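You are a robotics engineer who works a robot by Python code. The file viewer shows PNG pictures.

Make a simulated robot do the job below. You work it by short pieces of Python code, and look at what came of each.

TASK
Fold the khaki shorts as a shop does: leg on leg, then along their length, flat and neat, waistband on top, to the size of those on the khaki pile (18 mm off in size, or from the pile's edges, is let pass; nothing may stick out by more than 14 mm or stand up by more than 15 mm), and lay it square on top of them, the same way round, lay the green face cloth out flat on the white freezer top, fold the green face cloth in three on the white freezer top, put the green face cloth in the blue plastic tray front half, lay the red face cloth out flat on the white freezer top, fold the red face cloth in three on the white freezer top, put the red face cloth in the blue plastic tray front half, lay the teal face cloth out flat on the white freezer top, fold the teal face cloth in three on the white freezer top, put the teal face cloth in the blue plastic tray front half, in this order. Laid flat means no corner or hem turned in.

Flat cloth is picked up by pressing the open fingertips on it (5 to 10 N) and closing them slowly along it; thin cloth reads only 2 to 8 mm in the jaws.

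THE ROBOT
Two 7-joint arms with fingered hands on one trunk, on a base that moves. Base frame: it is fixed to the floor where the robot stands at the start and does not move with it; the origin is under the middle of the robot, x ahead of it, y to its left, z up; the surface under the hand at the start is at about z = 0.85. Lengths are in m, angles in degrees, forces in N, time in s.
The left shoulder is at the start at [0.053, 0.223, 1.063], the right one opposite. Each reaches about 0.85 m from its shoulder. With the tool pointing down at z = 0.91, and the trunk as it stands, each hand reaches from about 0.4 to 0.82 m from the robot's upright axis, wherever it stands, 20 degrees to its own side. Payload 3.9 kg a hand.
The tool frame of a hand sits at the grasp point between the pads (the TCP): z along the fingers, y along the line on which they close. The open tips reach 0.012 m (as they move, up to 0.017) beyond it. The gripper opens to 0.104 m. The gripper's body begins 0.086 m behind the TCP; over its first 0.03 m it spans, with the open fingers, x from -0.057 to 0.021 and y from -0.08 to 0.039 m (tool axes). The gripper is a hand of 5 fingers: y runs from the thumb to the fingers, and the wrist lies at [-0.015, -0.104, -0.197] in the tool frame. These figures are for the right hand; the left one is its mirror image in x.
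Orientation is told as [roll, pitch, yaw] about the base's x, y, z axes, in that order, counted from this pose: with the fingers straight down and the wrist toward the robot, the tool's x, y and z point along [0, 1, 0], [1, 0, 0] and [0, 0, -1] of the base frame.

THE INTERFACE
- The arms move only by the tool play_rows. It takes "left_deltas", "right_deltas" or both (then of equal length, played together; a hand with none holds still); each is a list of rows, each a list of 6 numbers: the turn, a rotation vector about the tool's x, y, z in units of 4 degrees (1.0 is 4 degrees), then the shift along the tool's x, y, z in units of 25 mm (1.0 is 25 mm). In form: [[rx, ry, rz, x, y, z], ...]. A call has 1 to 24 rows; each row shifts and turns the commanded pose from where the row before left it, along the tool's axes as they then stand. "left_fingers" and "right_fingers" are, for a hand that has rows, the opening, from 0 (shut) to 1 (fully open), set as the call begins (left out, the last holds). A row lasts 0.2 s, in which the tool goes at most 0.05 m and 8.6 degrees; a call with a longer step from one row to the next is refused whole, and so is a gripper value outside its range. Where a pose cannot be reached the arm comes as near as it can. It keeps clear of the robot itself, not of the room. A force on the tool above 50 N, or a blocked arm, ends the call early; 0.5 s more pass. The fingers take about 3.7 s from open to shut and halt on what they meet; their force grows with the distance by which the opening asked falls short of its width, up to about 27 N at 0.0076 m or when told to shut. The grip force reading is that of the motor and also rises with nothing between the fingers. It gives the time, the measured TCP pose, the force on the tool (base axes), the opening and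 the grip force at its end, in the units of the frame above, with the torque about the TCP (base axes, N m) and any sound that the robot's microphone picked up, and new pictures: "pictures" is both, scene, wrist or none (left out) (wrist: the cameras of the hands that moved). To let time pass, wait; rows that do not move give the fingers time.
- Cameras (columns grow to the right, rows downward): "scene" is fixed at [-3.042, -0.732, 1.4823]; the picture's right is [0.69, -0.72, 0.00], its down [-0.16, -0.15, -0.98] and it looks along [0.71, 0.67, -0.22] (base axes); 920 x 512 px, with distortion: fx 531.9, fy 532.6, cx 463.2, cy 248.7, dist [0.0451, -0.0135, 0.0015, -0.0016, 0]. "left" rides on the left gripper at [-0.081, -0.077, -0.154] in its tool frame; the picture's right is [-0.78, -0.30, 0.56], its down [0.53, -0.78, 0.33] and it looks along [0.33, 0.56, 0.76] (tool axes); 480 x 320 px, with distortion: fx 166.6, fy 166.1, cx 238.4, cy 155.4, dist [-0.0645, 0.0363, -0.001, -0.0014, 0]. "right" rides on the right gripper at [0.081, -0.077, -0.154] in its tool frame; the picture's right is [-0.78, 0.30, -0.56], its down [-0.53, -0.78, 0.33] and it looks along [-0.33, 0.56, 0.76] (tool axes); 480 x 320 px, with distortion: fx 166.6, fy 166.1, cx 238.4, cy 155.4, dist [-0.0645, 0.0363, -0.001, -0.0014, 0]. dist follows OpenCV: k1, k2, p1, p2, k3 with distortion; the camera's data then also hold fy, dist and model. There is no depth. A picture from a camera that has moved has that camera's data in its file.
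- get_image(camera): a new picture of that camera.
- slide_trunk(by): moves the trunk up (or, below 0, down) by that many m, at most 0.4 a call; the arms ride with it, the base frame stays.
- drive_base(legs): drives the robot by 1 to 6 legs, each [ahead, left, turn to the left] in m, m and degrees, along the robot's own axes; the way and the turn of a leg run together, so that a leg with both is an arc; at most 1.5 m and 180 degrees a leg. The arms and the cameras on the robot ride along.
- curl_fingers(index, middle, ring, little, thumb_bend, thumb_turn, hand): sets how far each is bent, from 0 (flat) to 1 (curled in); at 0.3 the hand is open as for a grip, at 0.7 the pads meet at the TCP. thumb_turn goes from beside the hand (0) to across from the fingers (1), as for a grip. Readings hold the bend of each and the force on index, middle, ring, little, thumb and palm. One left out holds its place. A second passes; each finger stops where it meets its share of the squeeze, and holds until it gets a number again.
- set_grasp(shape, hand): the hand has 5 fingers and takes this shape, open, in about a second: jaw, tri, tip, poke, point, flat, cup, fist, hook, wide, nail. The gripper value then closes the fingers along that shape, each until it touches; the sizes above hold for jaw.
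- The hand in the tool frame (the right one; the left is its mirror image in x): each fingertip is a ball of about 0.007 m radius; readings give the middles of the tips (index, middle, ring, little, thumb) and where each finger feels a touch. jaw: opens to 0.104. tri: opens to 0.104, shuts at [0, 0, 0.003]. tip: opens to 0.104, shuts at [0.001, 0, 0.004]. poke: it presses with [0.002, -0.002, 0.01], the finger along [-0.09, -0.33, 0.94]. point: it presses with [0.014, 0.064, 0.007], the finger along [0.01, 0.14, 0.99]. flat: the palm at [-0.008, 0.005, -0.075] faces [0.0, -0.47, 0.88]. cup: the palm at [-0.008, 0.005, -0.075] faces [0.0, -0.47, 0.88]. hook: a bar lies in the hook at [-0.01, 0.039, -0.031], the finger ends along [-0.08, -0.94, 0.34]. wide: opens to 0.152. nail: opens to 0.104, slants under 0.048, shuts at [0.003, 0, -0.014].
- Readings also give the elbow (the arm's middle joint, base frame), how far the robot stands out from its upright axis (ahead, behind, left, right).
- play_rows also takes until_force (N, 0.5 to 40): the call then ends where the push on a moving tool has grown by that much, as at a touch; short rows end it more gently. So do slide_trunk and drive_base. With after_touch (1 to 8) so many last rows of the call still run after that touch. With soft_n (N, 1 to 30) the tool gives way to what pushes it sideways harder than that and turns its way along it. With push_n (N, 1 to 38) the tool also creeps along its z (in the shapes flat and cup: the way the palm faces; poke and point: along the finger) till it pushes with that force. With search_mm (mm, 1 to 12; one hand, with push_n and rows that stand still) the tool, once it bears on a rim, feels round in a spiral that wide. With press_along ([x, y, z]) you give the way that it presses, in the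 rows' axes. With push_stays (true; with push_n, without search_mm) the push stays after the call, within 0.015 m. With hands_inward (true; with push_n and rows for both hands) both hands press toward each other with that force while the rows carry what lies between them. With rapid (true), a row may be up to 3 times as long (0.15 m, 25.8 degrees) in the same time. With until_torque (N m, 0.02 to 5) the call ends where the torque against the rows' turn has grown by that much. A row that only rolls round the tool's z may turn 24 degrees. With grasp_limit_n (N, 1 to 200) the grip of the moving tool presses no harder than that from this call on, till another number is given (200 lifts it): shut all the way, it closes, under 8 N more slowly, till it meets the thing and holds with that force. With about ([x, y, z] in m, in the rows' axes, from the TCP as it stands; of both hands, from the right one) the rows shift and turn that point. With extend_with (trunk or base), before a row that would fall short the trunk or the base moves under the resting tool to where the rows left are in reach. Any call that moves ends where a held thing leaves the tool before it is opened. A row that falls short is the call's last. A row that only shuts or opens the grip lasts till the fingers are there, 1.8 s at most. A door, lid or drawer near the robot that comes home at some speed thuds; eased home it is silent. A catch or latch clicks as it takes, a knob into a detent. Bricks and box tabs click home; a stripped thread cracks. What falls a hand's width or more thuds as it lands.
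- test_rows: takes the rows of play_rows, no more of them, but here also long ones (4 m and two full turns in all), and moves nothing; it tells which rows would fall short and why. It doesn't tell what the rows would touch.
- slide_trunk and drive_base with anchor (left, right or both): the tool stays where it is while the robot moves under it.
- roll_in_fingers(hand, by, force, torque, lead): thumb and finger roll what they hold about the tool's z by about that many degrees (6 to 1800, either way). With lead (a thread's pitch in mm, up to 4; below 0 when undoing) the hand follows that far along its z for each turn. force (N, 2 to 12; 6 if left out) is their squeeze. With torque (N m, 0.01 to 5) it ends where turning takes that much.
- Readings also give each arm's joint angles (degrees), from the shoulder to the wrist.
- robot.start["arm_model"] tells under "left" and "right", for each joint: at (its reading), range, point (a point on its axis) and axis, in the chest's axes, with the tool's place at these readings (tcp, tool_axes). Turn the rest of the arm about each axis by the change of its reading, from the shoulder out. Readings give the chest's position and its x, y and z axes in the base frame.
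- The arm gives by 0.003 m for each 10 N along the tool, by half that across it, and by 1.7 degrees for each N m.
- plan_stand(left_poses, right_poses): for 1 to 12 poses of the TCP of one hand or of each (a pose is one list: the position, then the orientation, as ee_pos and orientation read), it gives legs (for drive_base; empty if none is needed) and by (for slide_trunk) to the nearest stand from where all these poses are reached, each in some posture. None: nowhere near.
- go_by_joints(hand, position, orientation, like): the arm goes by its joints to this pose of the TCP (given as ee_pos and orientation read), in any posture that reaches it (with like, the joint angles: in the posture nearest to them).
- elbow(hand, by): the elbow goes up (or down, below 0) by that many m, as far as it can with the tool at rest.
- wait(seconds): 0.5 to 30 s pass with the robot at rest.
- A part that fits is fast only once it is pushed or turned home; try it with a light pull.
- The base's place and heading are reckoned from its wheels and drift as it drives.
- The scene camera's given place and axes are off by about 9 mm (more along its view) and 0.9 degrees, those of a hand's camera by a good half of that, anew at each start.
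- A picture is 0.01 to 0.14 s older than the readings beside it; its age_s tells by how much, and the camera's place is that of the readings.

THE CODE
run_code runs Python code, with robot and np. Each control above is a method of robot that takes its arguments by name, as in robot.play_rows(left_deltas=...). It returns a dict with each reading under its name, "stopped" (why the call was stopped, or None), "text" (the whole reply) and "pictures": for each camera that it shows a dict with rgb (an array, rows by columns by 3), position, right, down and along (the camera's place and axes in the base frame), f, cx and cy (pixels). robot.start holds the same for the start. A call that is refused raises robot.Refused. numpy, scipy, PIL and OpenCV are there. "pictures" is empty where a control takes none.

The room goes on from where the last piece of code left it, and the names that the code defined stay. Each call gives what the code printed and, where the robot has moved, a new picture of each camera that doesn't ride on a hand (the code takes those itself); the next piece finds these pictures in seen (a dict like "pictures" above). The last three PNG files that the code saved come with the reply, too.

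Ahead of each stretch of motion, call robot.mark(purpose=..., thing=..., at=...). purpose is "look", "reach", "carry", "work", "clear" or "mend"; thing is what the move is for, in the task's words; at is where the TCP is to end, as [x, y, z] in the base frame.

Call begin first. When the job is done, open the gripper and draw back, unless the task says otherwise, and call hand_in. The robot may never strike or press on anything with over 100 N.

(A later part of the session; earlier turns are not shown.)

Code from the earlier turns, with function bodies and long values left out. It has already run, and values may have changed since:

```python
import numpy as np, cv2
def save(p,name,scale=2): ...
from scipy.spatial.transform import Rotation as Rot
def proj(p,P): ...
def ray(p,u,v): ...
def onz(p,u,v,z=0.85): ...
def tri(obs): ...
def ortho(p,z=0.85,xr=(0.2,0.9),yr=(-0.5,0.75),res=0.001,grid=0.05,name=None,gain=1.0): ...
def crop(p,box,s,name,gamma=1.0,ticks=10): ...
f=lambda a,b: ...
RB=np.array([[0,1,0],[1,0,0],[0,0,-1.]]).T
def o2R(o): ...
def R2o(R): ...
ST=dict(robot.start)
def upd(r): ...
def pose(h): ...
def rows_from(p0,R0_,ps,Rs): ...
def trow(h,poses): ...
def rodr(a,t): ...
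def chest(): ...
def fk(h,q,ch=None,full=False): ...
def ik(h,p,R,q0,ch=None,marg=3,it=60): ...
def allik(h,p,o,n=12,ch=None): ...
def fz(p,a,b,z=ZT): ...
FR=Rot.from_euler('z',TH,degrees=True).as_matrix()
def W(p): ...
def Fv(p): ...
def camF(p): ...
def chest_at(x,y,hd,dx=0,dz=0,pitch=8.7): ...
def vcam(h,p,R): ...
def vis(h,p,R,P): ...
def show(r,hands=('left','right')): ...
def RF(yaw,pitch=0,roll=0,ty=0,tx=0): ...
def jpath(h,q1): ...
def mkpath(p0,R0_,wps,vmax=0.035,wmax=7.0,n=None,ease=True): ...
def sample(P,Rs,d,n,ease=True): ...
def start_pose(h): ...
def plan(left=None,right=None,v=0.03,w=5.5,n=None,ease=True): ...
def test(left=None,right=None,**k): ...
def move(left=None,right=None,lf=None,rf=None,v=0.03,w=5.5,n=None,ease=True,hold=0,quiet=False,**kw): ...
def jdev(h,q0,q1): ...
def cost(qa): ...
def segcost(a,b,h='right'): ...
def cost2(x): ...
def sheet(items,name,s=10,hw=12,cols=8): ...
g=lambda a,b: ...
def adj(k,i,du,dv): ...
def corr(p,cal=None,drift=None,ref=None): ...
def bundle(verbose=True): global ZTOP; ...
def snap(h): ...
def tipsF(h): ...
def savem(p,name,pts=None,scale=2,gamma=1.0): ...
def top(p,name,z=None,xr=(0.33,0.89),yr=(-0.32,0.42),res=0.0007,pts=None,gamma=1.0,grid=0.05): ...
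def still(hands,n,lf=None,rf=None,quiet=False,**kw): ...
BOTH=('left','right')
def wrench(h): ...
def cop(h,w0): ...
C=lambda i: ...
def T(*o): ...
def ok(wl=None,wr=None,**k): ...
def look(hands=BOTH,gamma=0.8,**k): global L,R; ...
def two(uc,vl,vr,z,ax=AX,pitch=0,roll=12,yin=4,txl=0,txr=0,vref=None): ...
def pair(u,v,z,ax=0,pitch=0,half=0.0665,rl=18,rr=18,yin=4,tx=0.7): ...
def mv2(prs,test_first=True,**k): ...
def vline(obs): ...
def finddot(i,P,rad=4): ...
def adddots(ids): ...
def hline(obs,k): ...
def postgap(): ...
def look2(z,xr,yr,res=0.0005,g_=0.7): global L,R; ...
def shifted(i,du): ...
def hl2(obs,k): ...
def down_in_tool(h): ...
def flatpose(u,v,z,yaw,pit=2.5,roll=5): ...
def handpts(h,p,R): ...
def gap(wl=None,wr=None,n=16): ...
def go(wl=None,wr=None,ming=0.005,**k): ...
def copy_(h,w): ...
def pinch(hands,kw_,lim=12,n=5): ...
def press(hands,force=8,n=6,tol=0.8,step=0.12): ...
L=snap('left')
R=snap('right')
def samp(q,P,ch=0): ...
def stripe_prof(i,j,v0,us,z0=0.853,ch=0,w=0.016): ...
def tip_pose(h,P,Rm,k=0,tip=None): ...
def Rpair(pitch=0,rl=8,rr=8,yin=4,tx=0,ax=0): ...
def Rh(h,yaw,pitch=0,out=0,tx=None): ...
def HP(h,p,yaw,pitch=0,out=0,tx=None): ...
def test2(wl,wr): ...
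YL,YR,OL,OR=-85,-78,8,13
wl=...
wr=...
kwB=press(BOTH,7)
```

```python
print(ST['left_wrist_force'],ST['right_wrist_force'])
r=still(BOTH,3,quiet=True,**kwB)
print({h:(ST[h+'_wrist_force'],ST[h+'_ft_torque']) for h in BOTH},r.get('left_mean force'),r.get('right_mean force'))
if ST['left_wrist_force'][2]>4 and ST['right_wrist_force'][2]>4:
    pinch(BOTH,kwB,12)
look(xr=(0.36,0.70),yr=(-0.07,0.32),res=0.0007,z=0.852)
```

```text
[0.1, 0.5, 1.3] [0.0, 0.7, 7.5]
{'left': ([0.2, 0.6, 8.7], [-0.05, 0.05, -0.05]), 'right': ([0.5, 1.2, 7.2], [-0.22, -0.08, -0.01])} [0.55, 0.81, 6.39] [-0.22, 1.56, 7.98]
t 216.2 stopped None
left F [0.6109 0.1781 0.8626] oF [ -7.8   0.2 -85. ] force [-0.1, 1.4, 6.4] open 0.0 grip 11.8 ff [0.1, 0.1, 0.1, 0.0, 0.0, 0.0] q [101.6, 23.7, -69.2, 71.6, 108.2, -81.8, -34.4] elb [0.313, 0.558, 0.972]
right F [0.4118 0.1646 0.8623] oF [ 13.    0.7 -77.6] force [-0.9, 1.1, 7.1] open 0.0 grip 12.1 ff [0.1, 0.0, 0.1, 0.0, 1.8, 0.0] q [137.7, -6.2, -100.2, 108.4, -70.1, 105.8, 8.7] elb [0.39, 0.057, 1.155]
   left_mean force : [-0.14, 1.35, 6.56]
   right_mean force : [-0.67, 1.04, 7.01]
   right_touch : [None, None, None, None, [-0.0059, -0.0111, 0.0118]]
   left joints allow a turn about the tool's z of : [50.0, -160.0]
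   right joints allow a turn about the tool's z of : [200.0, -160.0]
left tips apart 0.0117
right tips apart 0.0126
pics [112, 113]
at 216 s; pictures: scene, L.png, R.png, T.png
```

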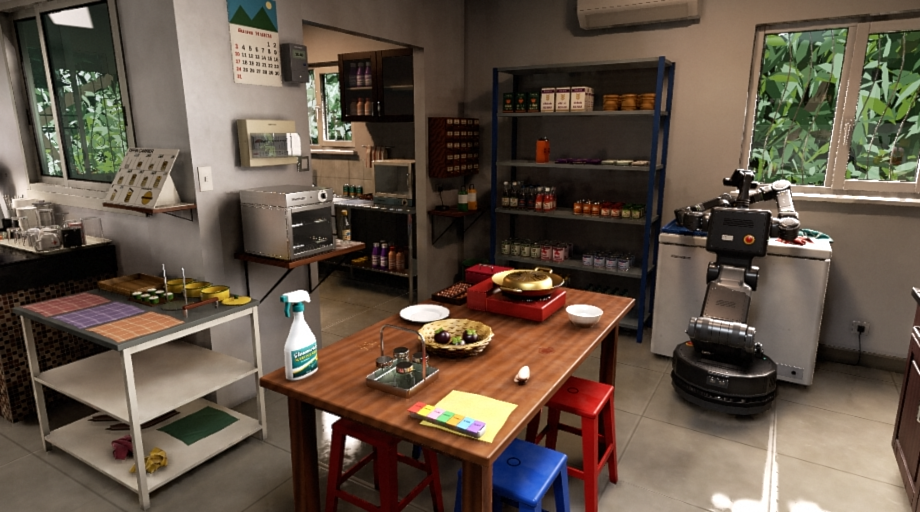

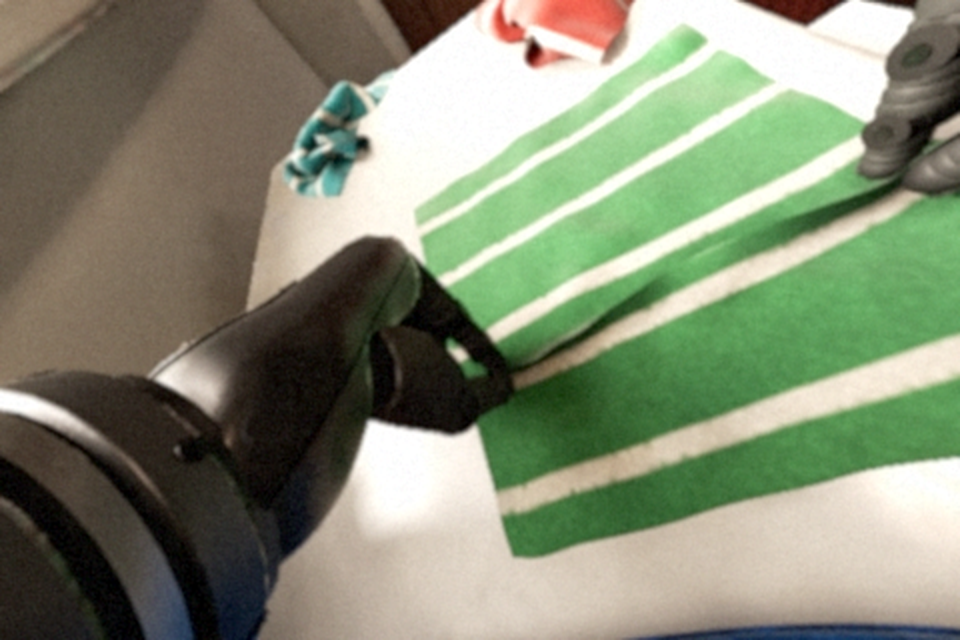

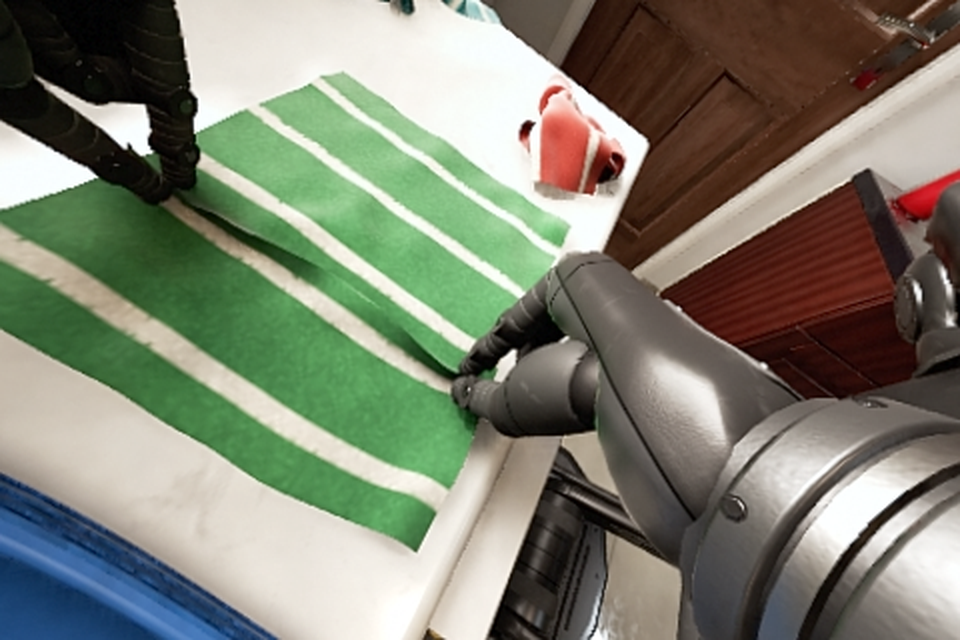

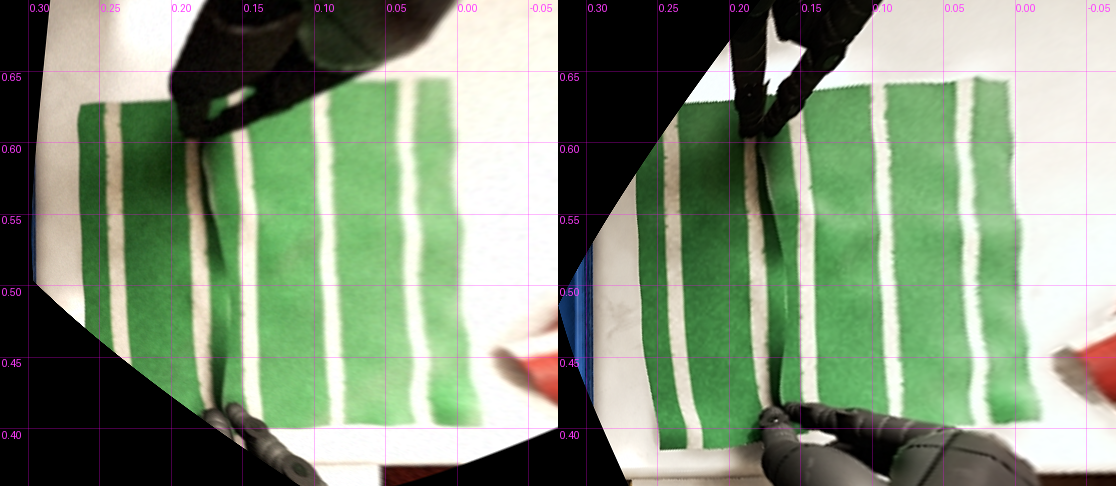

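```python
pl0=Fv(pose('left')[0]);pr0=Fv(pose('right')[0]);dn=np.array([0.075,-0.997,0])
def zf(d,z,pt=0,sp=0):
    return HP('left',(*(pl0+d*dn)[:2]+[sp,0],z),YL,pt,OL),HP('right',(*(pr0+d*dn)[:2]-[sp,0],z),YR,pt,OR)
P=[zf(0.003,0.878),zf(0.02,0.903,sp=0.001),zf(0.05,0.928,sp=0.002),zf(0.085,0.941,sp=0.002)]
robot.mark(purpose='work',thing='green face cloth',at=[float(x) for x in zf(0.178,0.873)[1][0]])
r=go([p[0] for p in P],[p[1] for p in P],n=9)
for h in BOTH:print(h,'tips apart',np.linalg.norm(np.array(ST[h+'_fingertips'][0])-ST[h+'_fingertips'][4]))
look(xr=(0.36,0.70),yr=(-0.07,0.32),res=0.0007,z=0.852)
```

```text
t 219.3 stopped None
left F [0.62   0.0936 0.9361] oF [ -7.9   0.3 -85.1] force [0.4, 0.3, -0.2] open 0.0 grip 11.8 ff [0.1, 0.0, 0.0, 0.0, 0.0, 0.0] q [110.6, 8.4, -68.1, 56.0, 108.7, -85.4, -31.3] elb [0.348, 0.478, 1.023]
right F [0.417  0.0789 0.9385] oF [ 13.    0.2 -78. ] force [0.2, 0.2, -0.7] open 0.0 grip 5.6 ff [0.0, 0.0, 0.1, 0.0, 0.0, 0.0] q [151.6, 10.2, -101.0, 117.5, -63.2, 106.3, -1.9] elb [0.364, -0.045, 1.218]
   left joints allow a turn about the tool's z of : [30.0, -140.0]
   right joints allow a turn about the tool's z of : [200.0, -80.0]
left tips apart 0.011717508267545623
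right tips apart 0.014664924138910506
pics [114, 115]
at 219 s; pictures: scene, L.png, R.png, T.png
```

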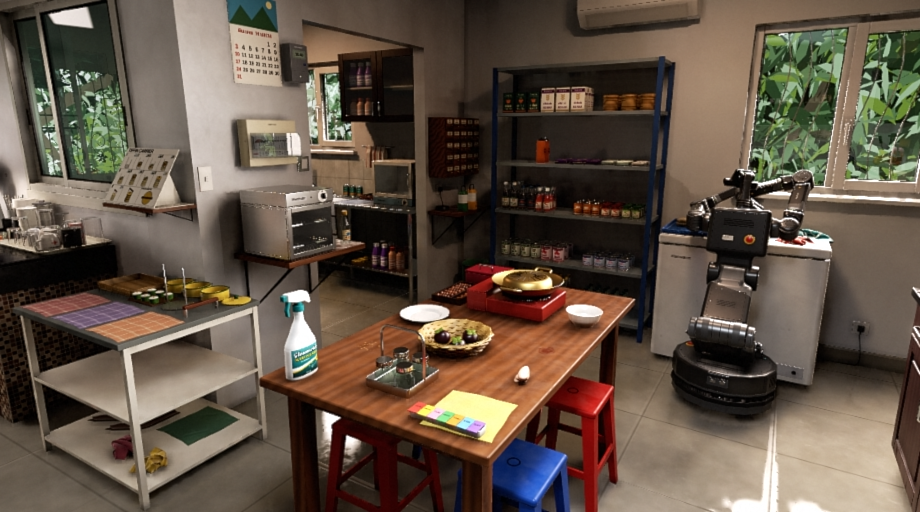

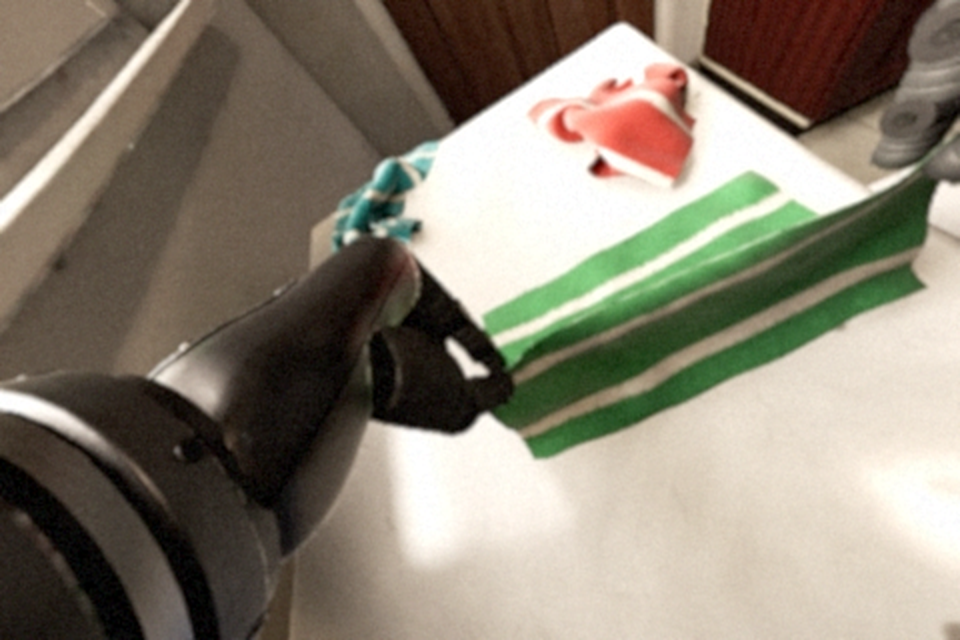

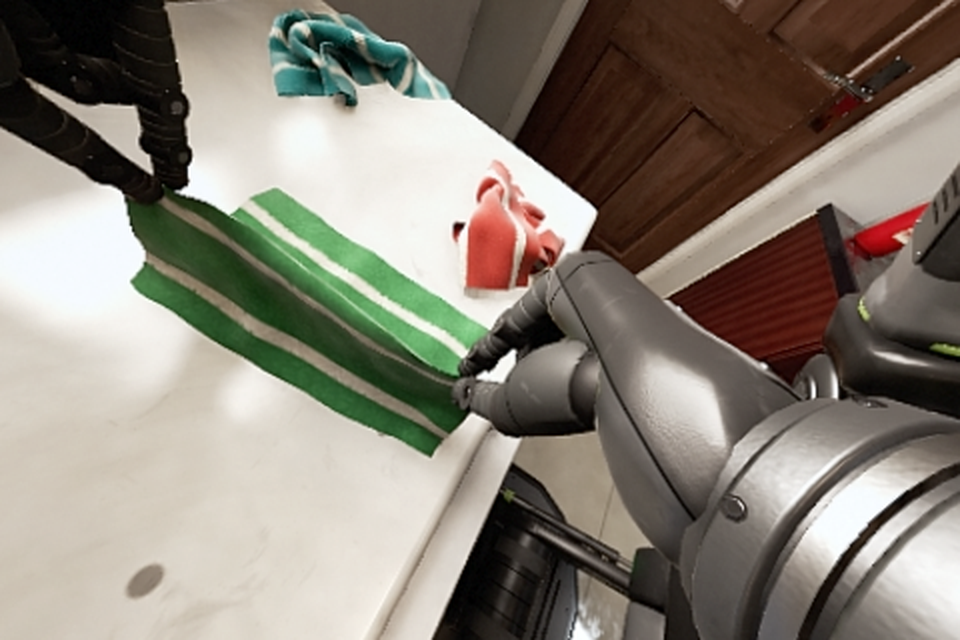

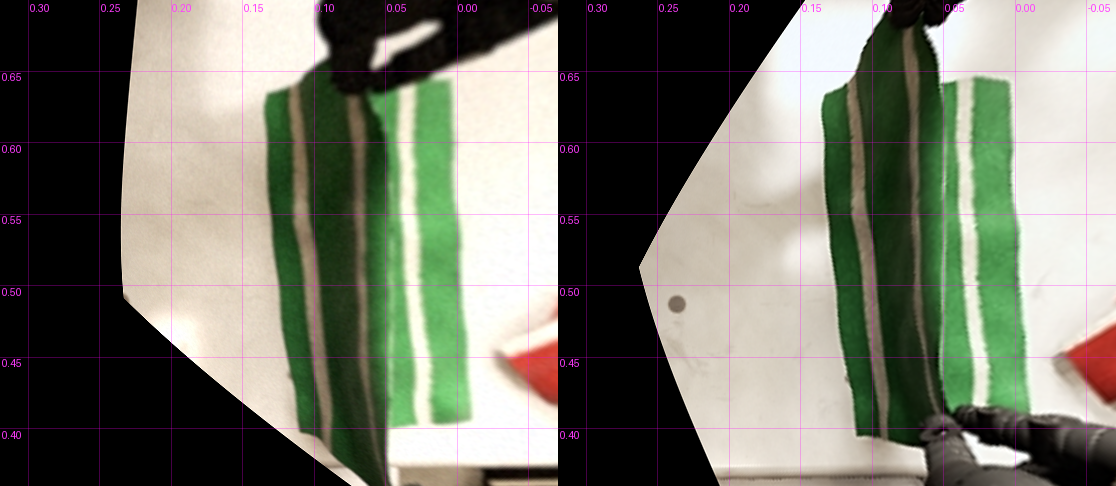

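```python
def zf2(vl,vr,z,ul,ur,pt=0): return HP('left',(ul,vl,z),YL,pt,OL),HP('right',(ur,vr,z),YR,pt,OR)
P=[zf2(0.062,0.049,0.918,0.623,0.418,-3),zf2(0.030,0.018,0.889,0.626,0.419,-7),zf2(0.008,-0.004,0.873,0.627,0.420,-10)]
r=go([p[0] for p in P],[p[1] for p in P],n=9)
look(xr=(0.36,0.70),yr=(-0.10,0.20),res=0.0006,z=0.856)
```

```text
t 222.2 stopped None
left F [0.6272 0.007  0.874 ] oF [ -8.   10.2 -85.1] force [-0.6, 0.2, 0.3] open 0.0 grip 11.5 ff [0.1, 0.0, 0.0, 0.0, 0.1, 0.0] q [113.7, -13.1, -82.5, 29.6, 112.0, -83.8, -37.9] elb [0.361, 0.355, 1.033]
right F [ 0.4193 -0.004   0.8728] oF [ 12.8  10.5 -77.9] force [0.6, 0.4, -0.2] open 0.0 grip 5.2 ff [0.1, 0.0, 0.0, 0.2, 0.0, 0.0] q [145.0, 31.7, -106.7, 134.8, -75.5, 97.2, -2.0] elb [0.388, -0.16, 1.164]
   left joints allow a turn about the tool's z of : [0.0, -90.0]
   right joints allow a turn about the tool's z of : [210.0, -20.0]
pics [116, 117]
at 222 s; pictures: scene, L.png, R.png, T.png
```

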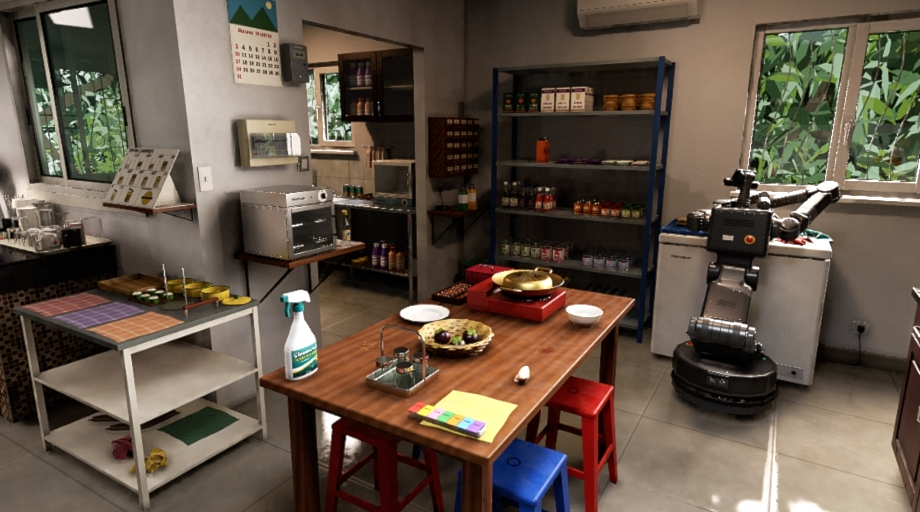

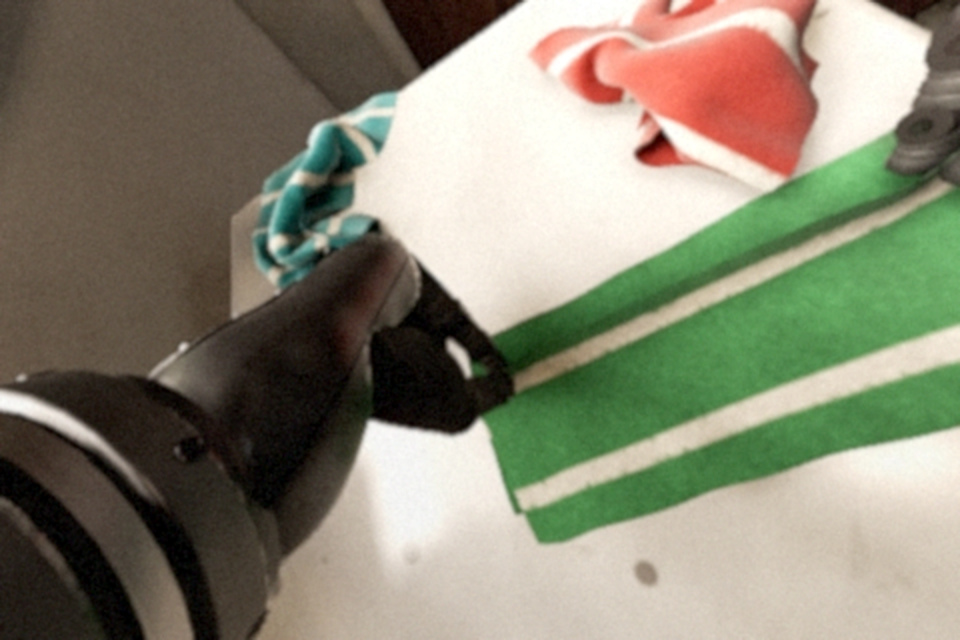

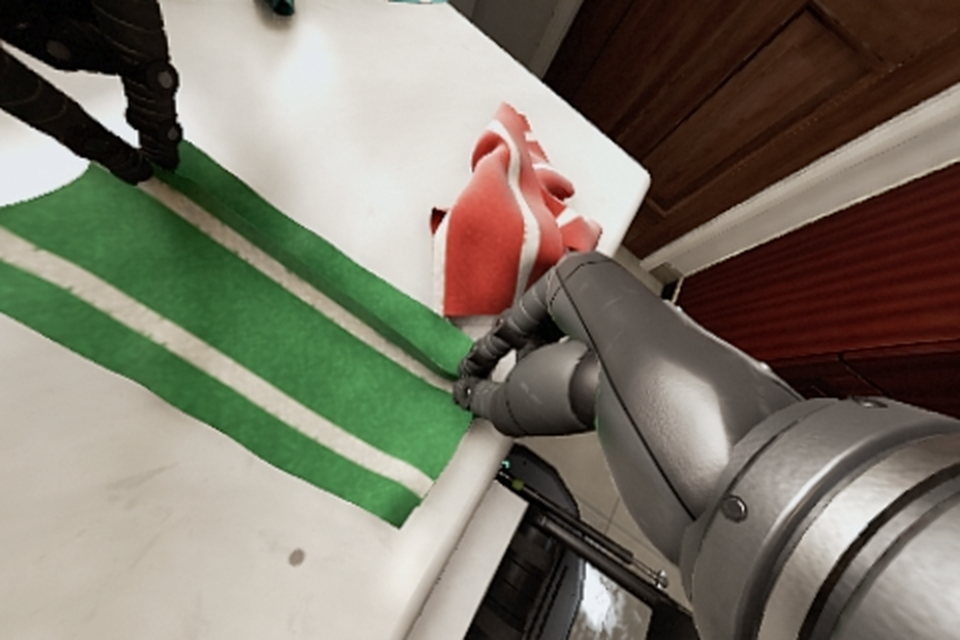

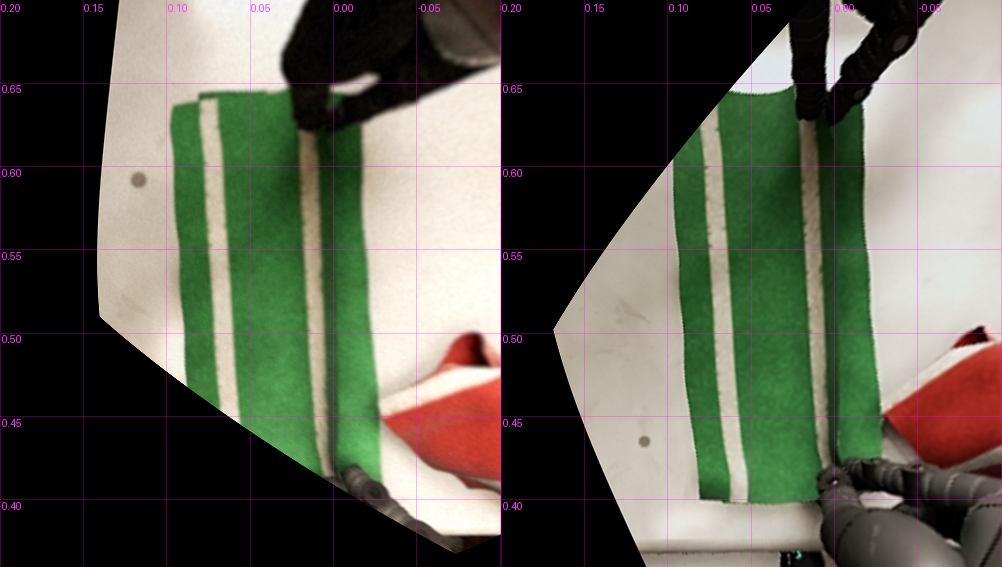

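```python
crop(L,(225,50,480,290),4,'L.png',0.7);crop(R,(0,55,270,275),4,'R.png',0.7)
```

```text
at 222 s; pictures: L.png, R.png
```

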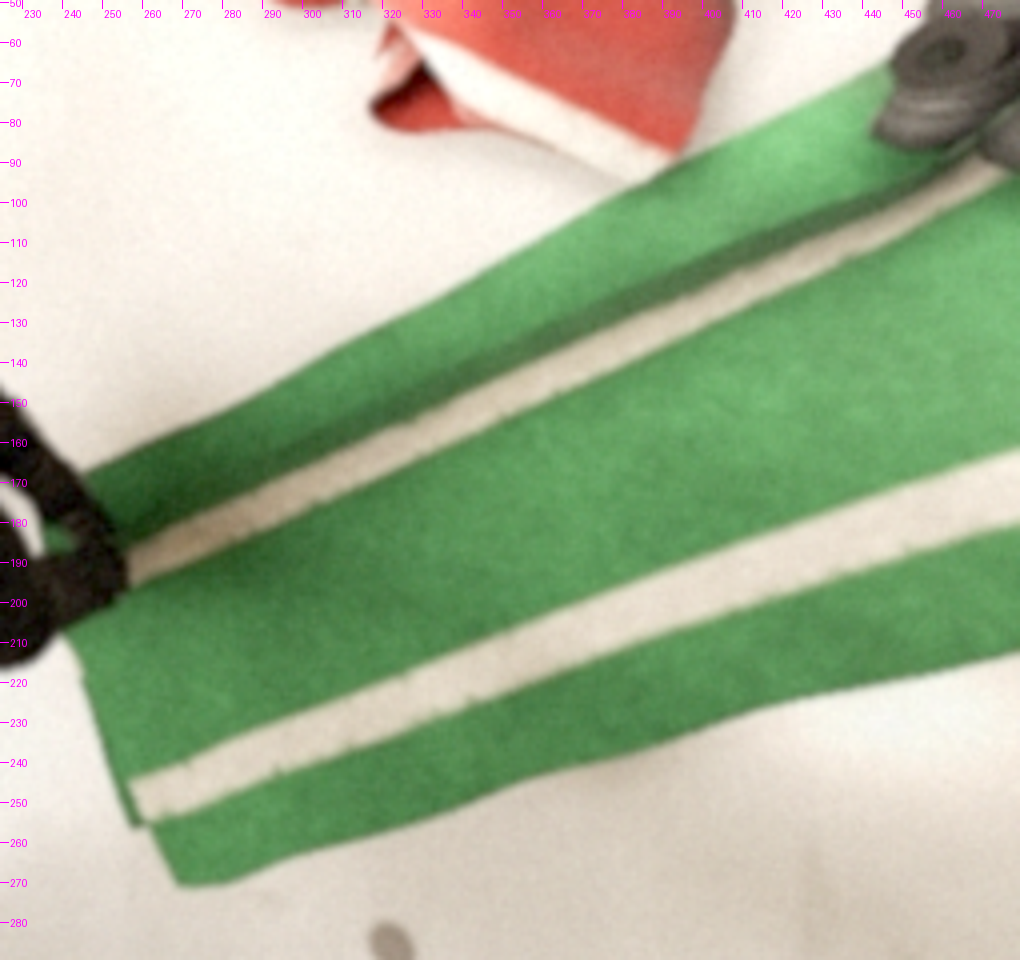

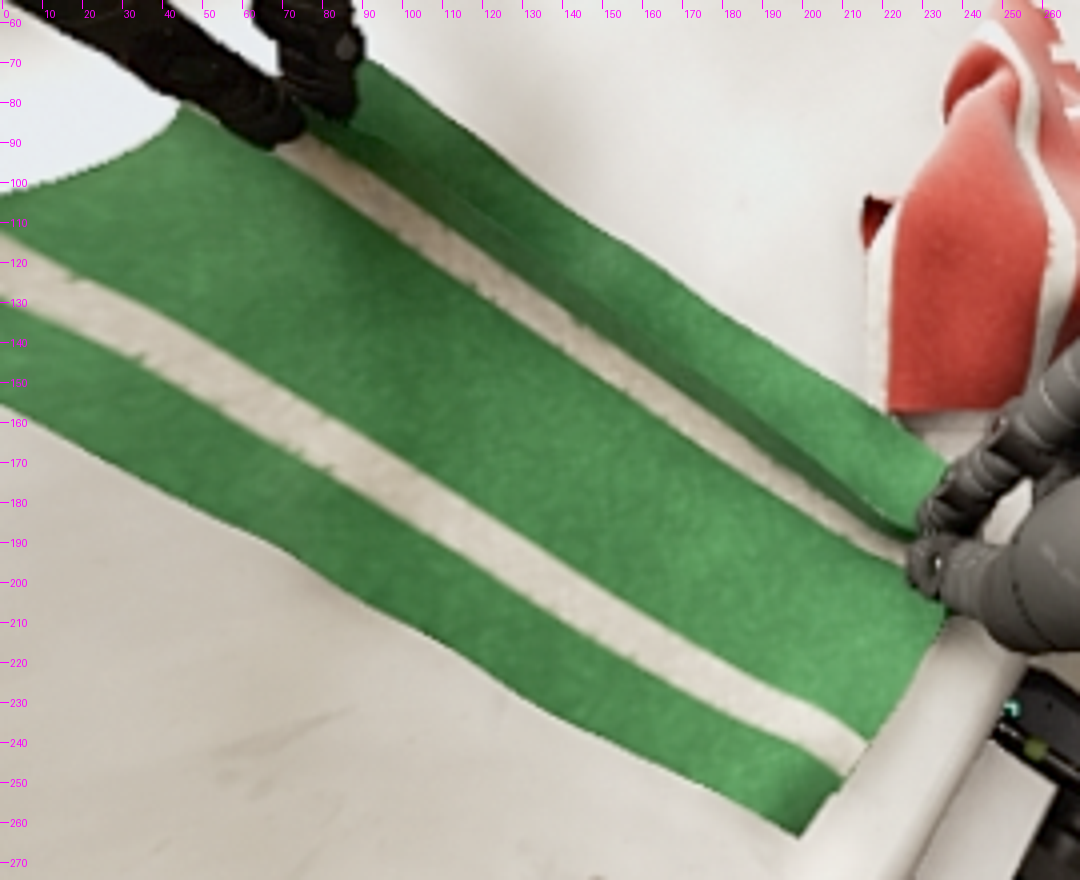

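```python
P=[zf2(0.035,0.023,0.905,0.625,0.418,-5),zf2(0.075,0.062,0.940,0.622,0.415,0),zf2(0.118,0.105,0.955,0.622,0.415,3)]
robot.mark(purpose='mend',thing='green face cloth',at=[float(x) for x in P[-1][1][0]])
r=go([p[0] for p in P],[p[1] for p in P],n=9)
look(xr=(0.36,0.70),yr=(-0.07,0.23),res=0.0006,z=0.852)
```

```text
t 225.1 stopped None
left F [0.6219 0.1182 0.9548] oF [ -8.4  -2.8 -84.9] force [0.1, 0.1, 0.1] open 0.0 grip 12.3 ff [0.1, 0.0, 0.0, 0.0, 0.0, 0.1] q [115.0, 13.7, -75.2, 57.5, 119.3, -82.1, -34.3] elb [0.335, 0.505, 1.044]
right F [0.4144 0.1052 0.955 ] oF [ 13.1  -2.1 -77.8] force [0.9, 0.3, -0.3] open 0.0 grip 5.3 ff [0.0, 0.0, 0.0, 0.1, 0.0, 0.0] q [153.1, 4.6, -99.5, 111.7, -61.1, 109.2, -2.9] elb [0.353, -0.015, 1.225]
   left joints allow a turn about the tool's z of : [30.0, -140.0]
   right joints allow a turn about the tool's z of : [200.0, -150.0]
pics [118, 119]
at 226 s; pictures: scene, L.png, R.png, T.png
```

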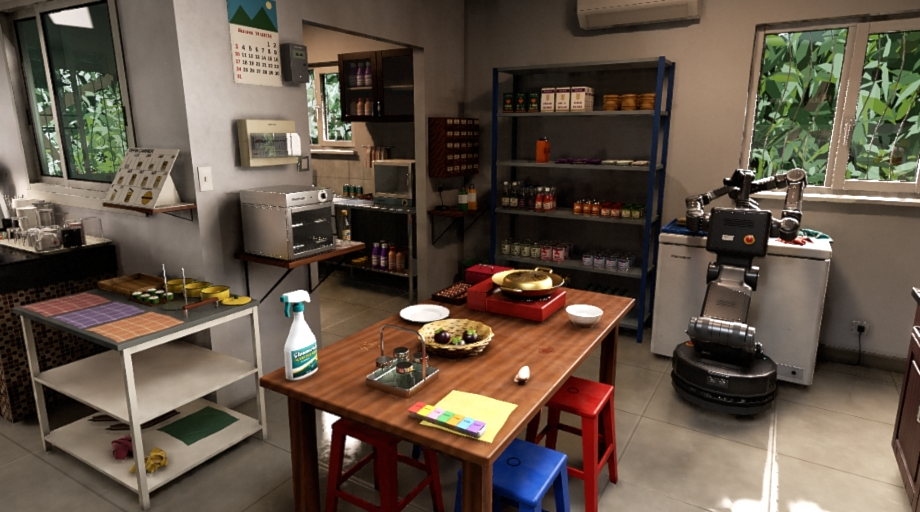

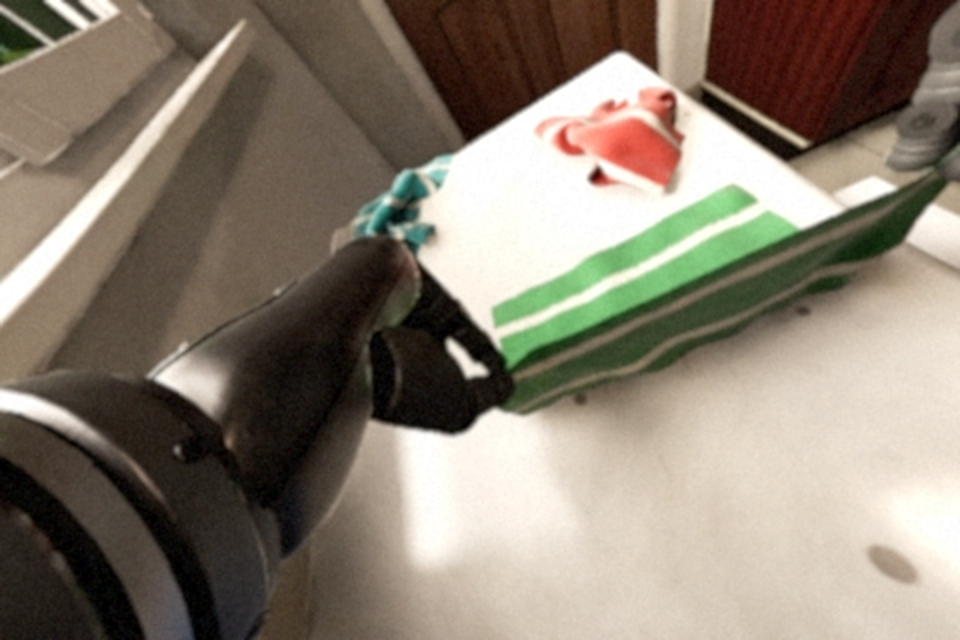

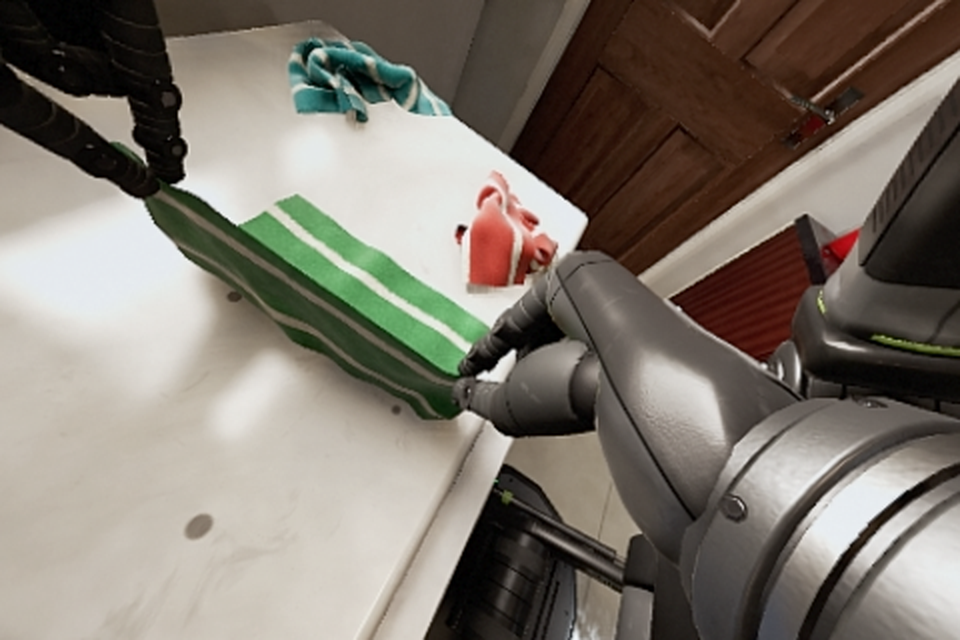

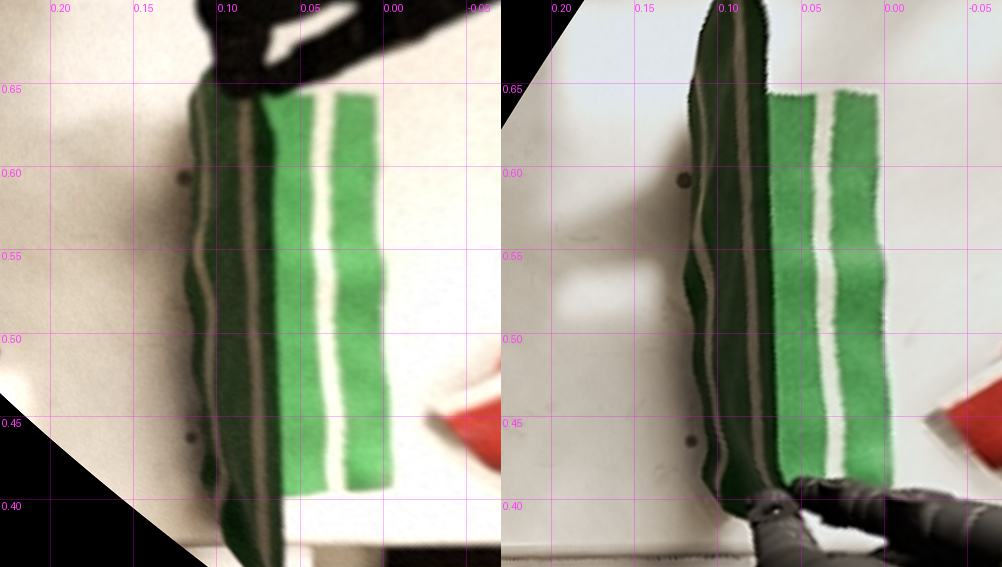

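```python
P=[zf2(0.080,0.070,0.952,0.624,0.417,0),zf2(0.052,0.042,0.927,0.626,0.419,-2),zf2(0.027,0.018,0.899,0.627,0.420,-4),zf2(0.008,-0.001,0.873,0.628,0.421,-7)]
robot.mark(purpose='work',thing='green face cloth',at=[float(x) for x in P[-1][1][0]])
r=go([p[0] for p in P],[p[1] for p in P],n=12)
look(xr=(0.36,0.70),yr=(-0.10,0.20),res=0.0006,z=0.854)
```

```text
t 229.4 stopped None
left F [0.6282 0.0088 0.8731] oF [ -7.4   7.  -84.9] force [0.3, 0.5, 0.0] open 0.0 grip 12.3 ff [0.0, 0.0, 0.0, 0.0, 0.0, 0.0] q [112.5, -9.1, -81.6, 36.2, 112.2, -80.3, -36.4] elb [0.363, 0.378, 1.028]
right F [ 0.4217 -0.0006  0.873 ] oF [ 12.9   7.  -77.8] force [0.4, 0.2, 0.0] open 0.0 grip 4.9 ff [0.0, 0.0, 0.0, 0.0, 0.0, 0.1] q [145.3, 28.1, -107.5, 133.6, -75.4, 98.6, -0.9] elb [0.39, -0.14, 1.172]
   left joints allow a turn about the tool's z of : [10.0, -90.0]
   right joints allow a turn about the tool's z of : [210.0, -20.0]
pics [120, 121]
at 230 s; pictures: scene, L.png, R.png, T.png
```

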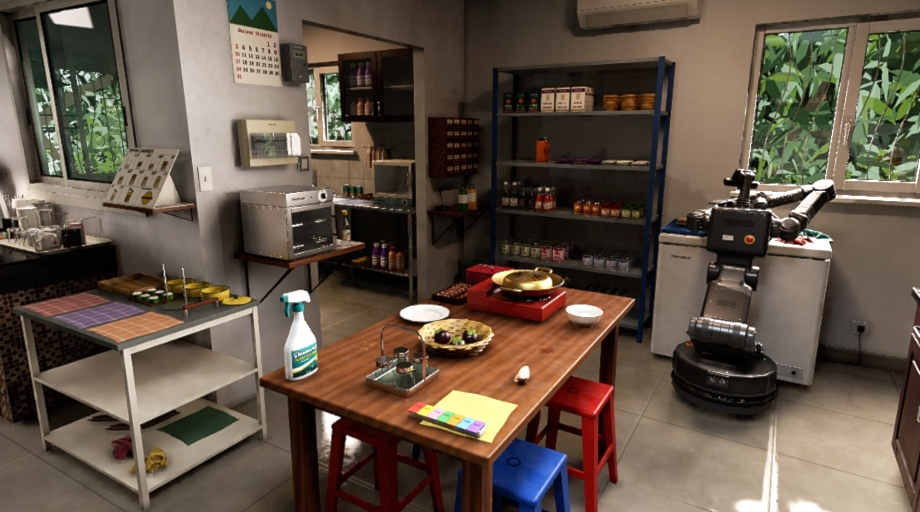

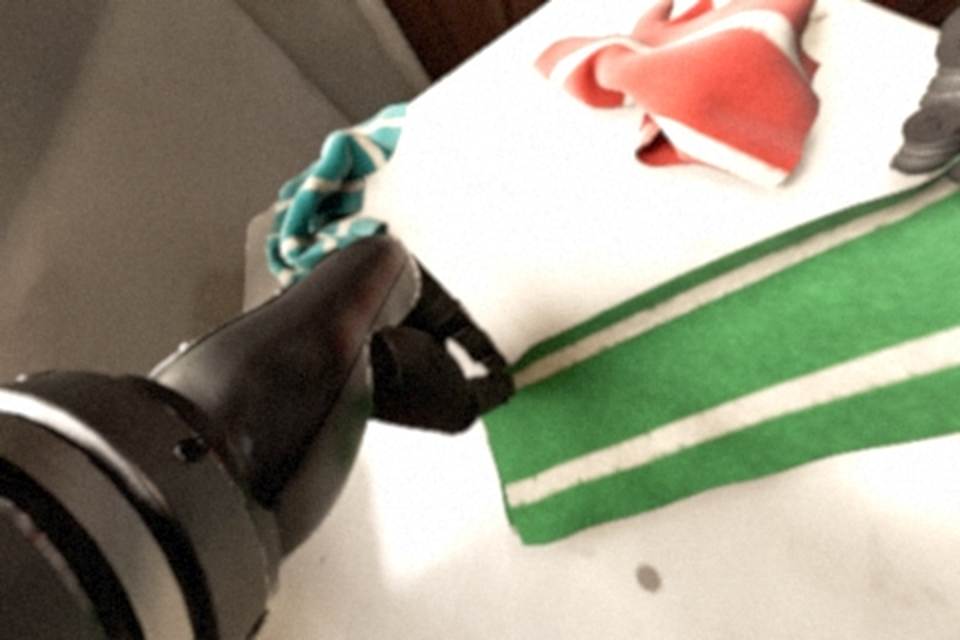

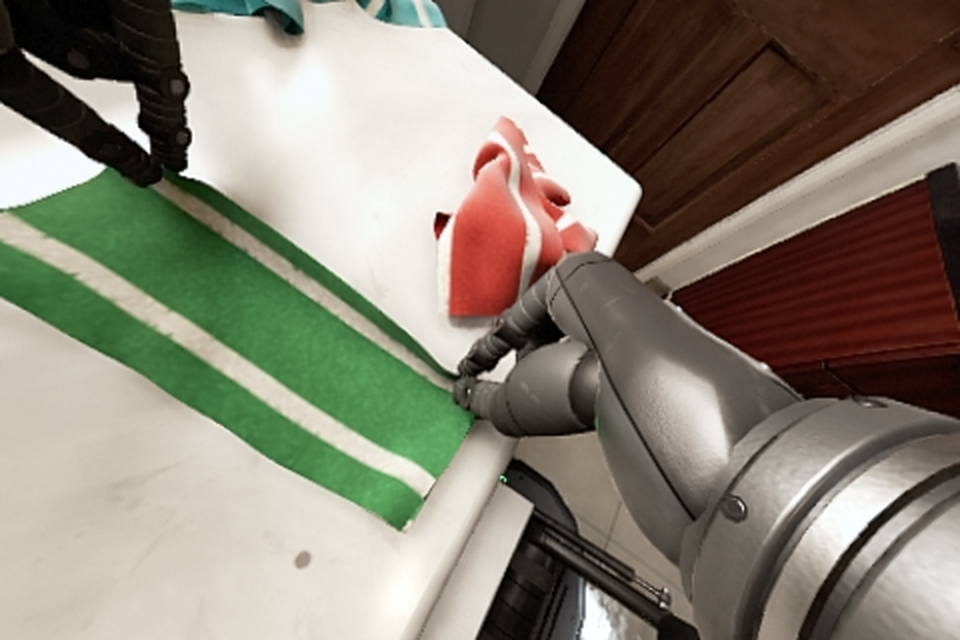

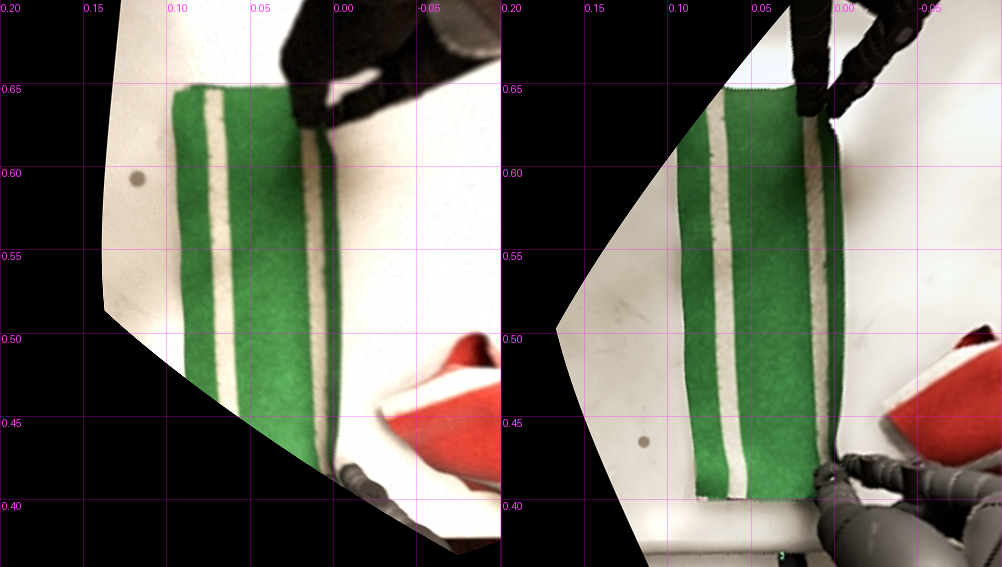

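```python
robot.mark(purpose='clear',thing='green face cloth',at=[float(x) for x in W((0.425,0.035,0.905))])
P=[zf2(0.004,-0.005,0.872,0.628,0.421,-5)]
r=go([p[0] for p in P],[p[1] for p in P],lf=0.15,rf=0.15,n=2,hold=1,quiet=True)
P=[zf2(-0.010,-0.017,0.873,0.628,0.421,0),zf2(-0.008,-0.015,0.895,0.627,0.422,2),zf2(0.044,0.036,0.905,0.624,0.425,0)]
r=go([p[0] for p in P],[p[1] for p in P],n=8,hold=3)
look(xr=(0.36,0.70),yr=(-0.10,0.20),res=0.0006,z=0.856)
```

```text
t 233.8 stopped None
left F [0.6237 0.043  0.9049] oF [ -8.    0.  -85.2] force [0.6, 0.4, 0.0] open 0.0182 grip 0.0 ff [0.1, 0.0, 0.0, 0.0, 0.0, 0.1] q [114.3, 2.7, -83.0, 50.1, 120.0, -75.6, -35.2] elb [0.354, 0.445, 1.04]
right F [0.4246 0.0354 0.9048] oF [ 13.    0.5 -77.9] force [-0.1, -0.2, -0.4] open 0.0154 grip 0.1 ff [0.0, 0.0, 0.0, 0.0, 0.1, 0.0] q [148.1, 17.0, -104.9, 125.5, -69.5, 103.8, -0.6] elb [0.381, -0.081, 1.199]
   left_mean force : [0.31, 0.27, 0.09]
   right_mean force : [0.0, 0.17, -0.17]
   left joints allow a turn about the tool's z of : [20.0, -120.0]
   right joints allow a turn about the tool's z of : [190.0, -50.0]
pics [122, 123]
at 234 s; pictures: scene, L.png, R.png, T.png
```

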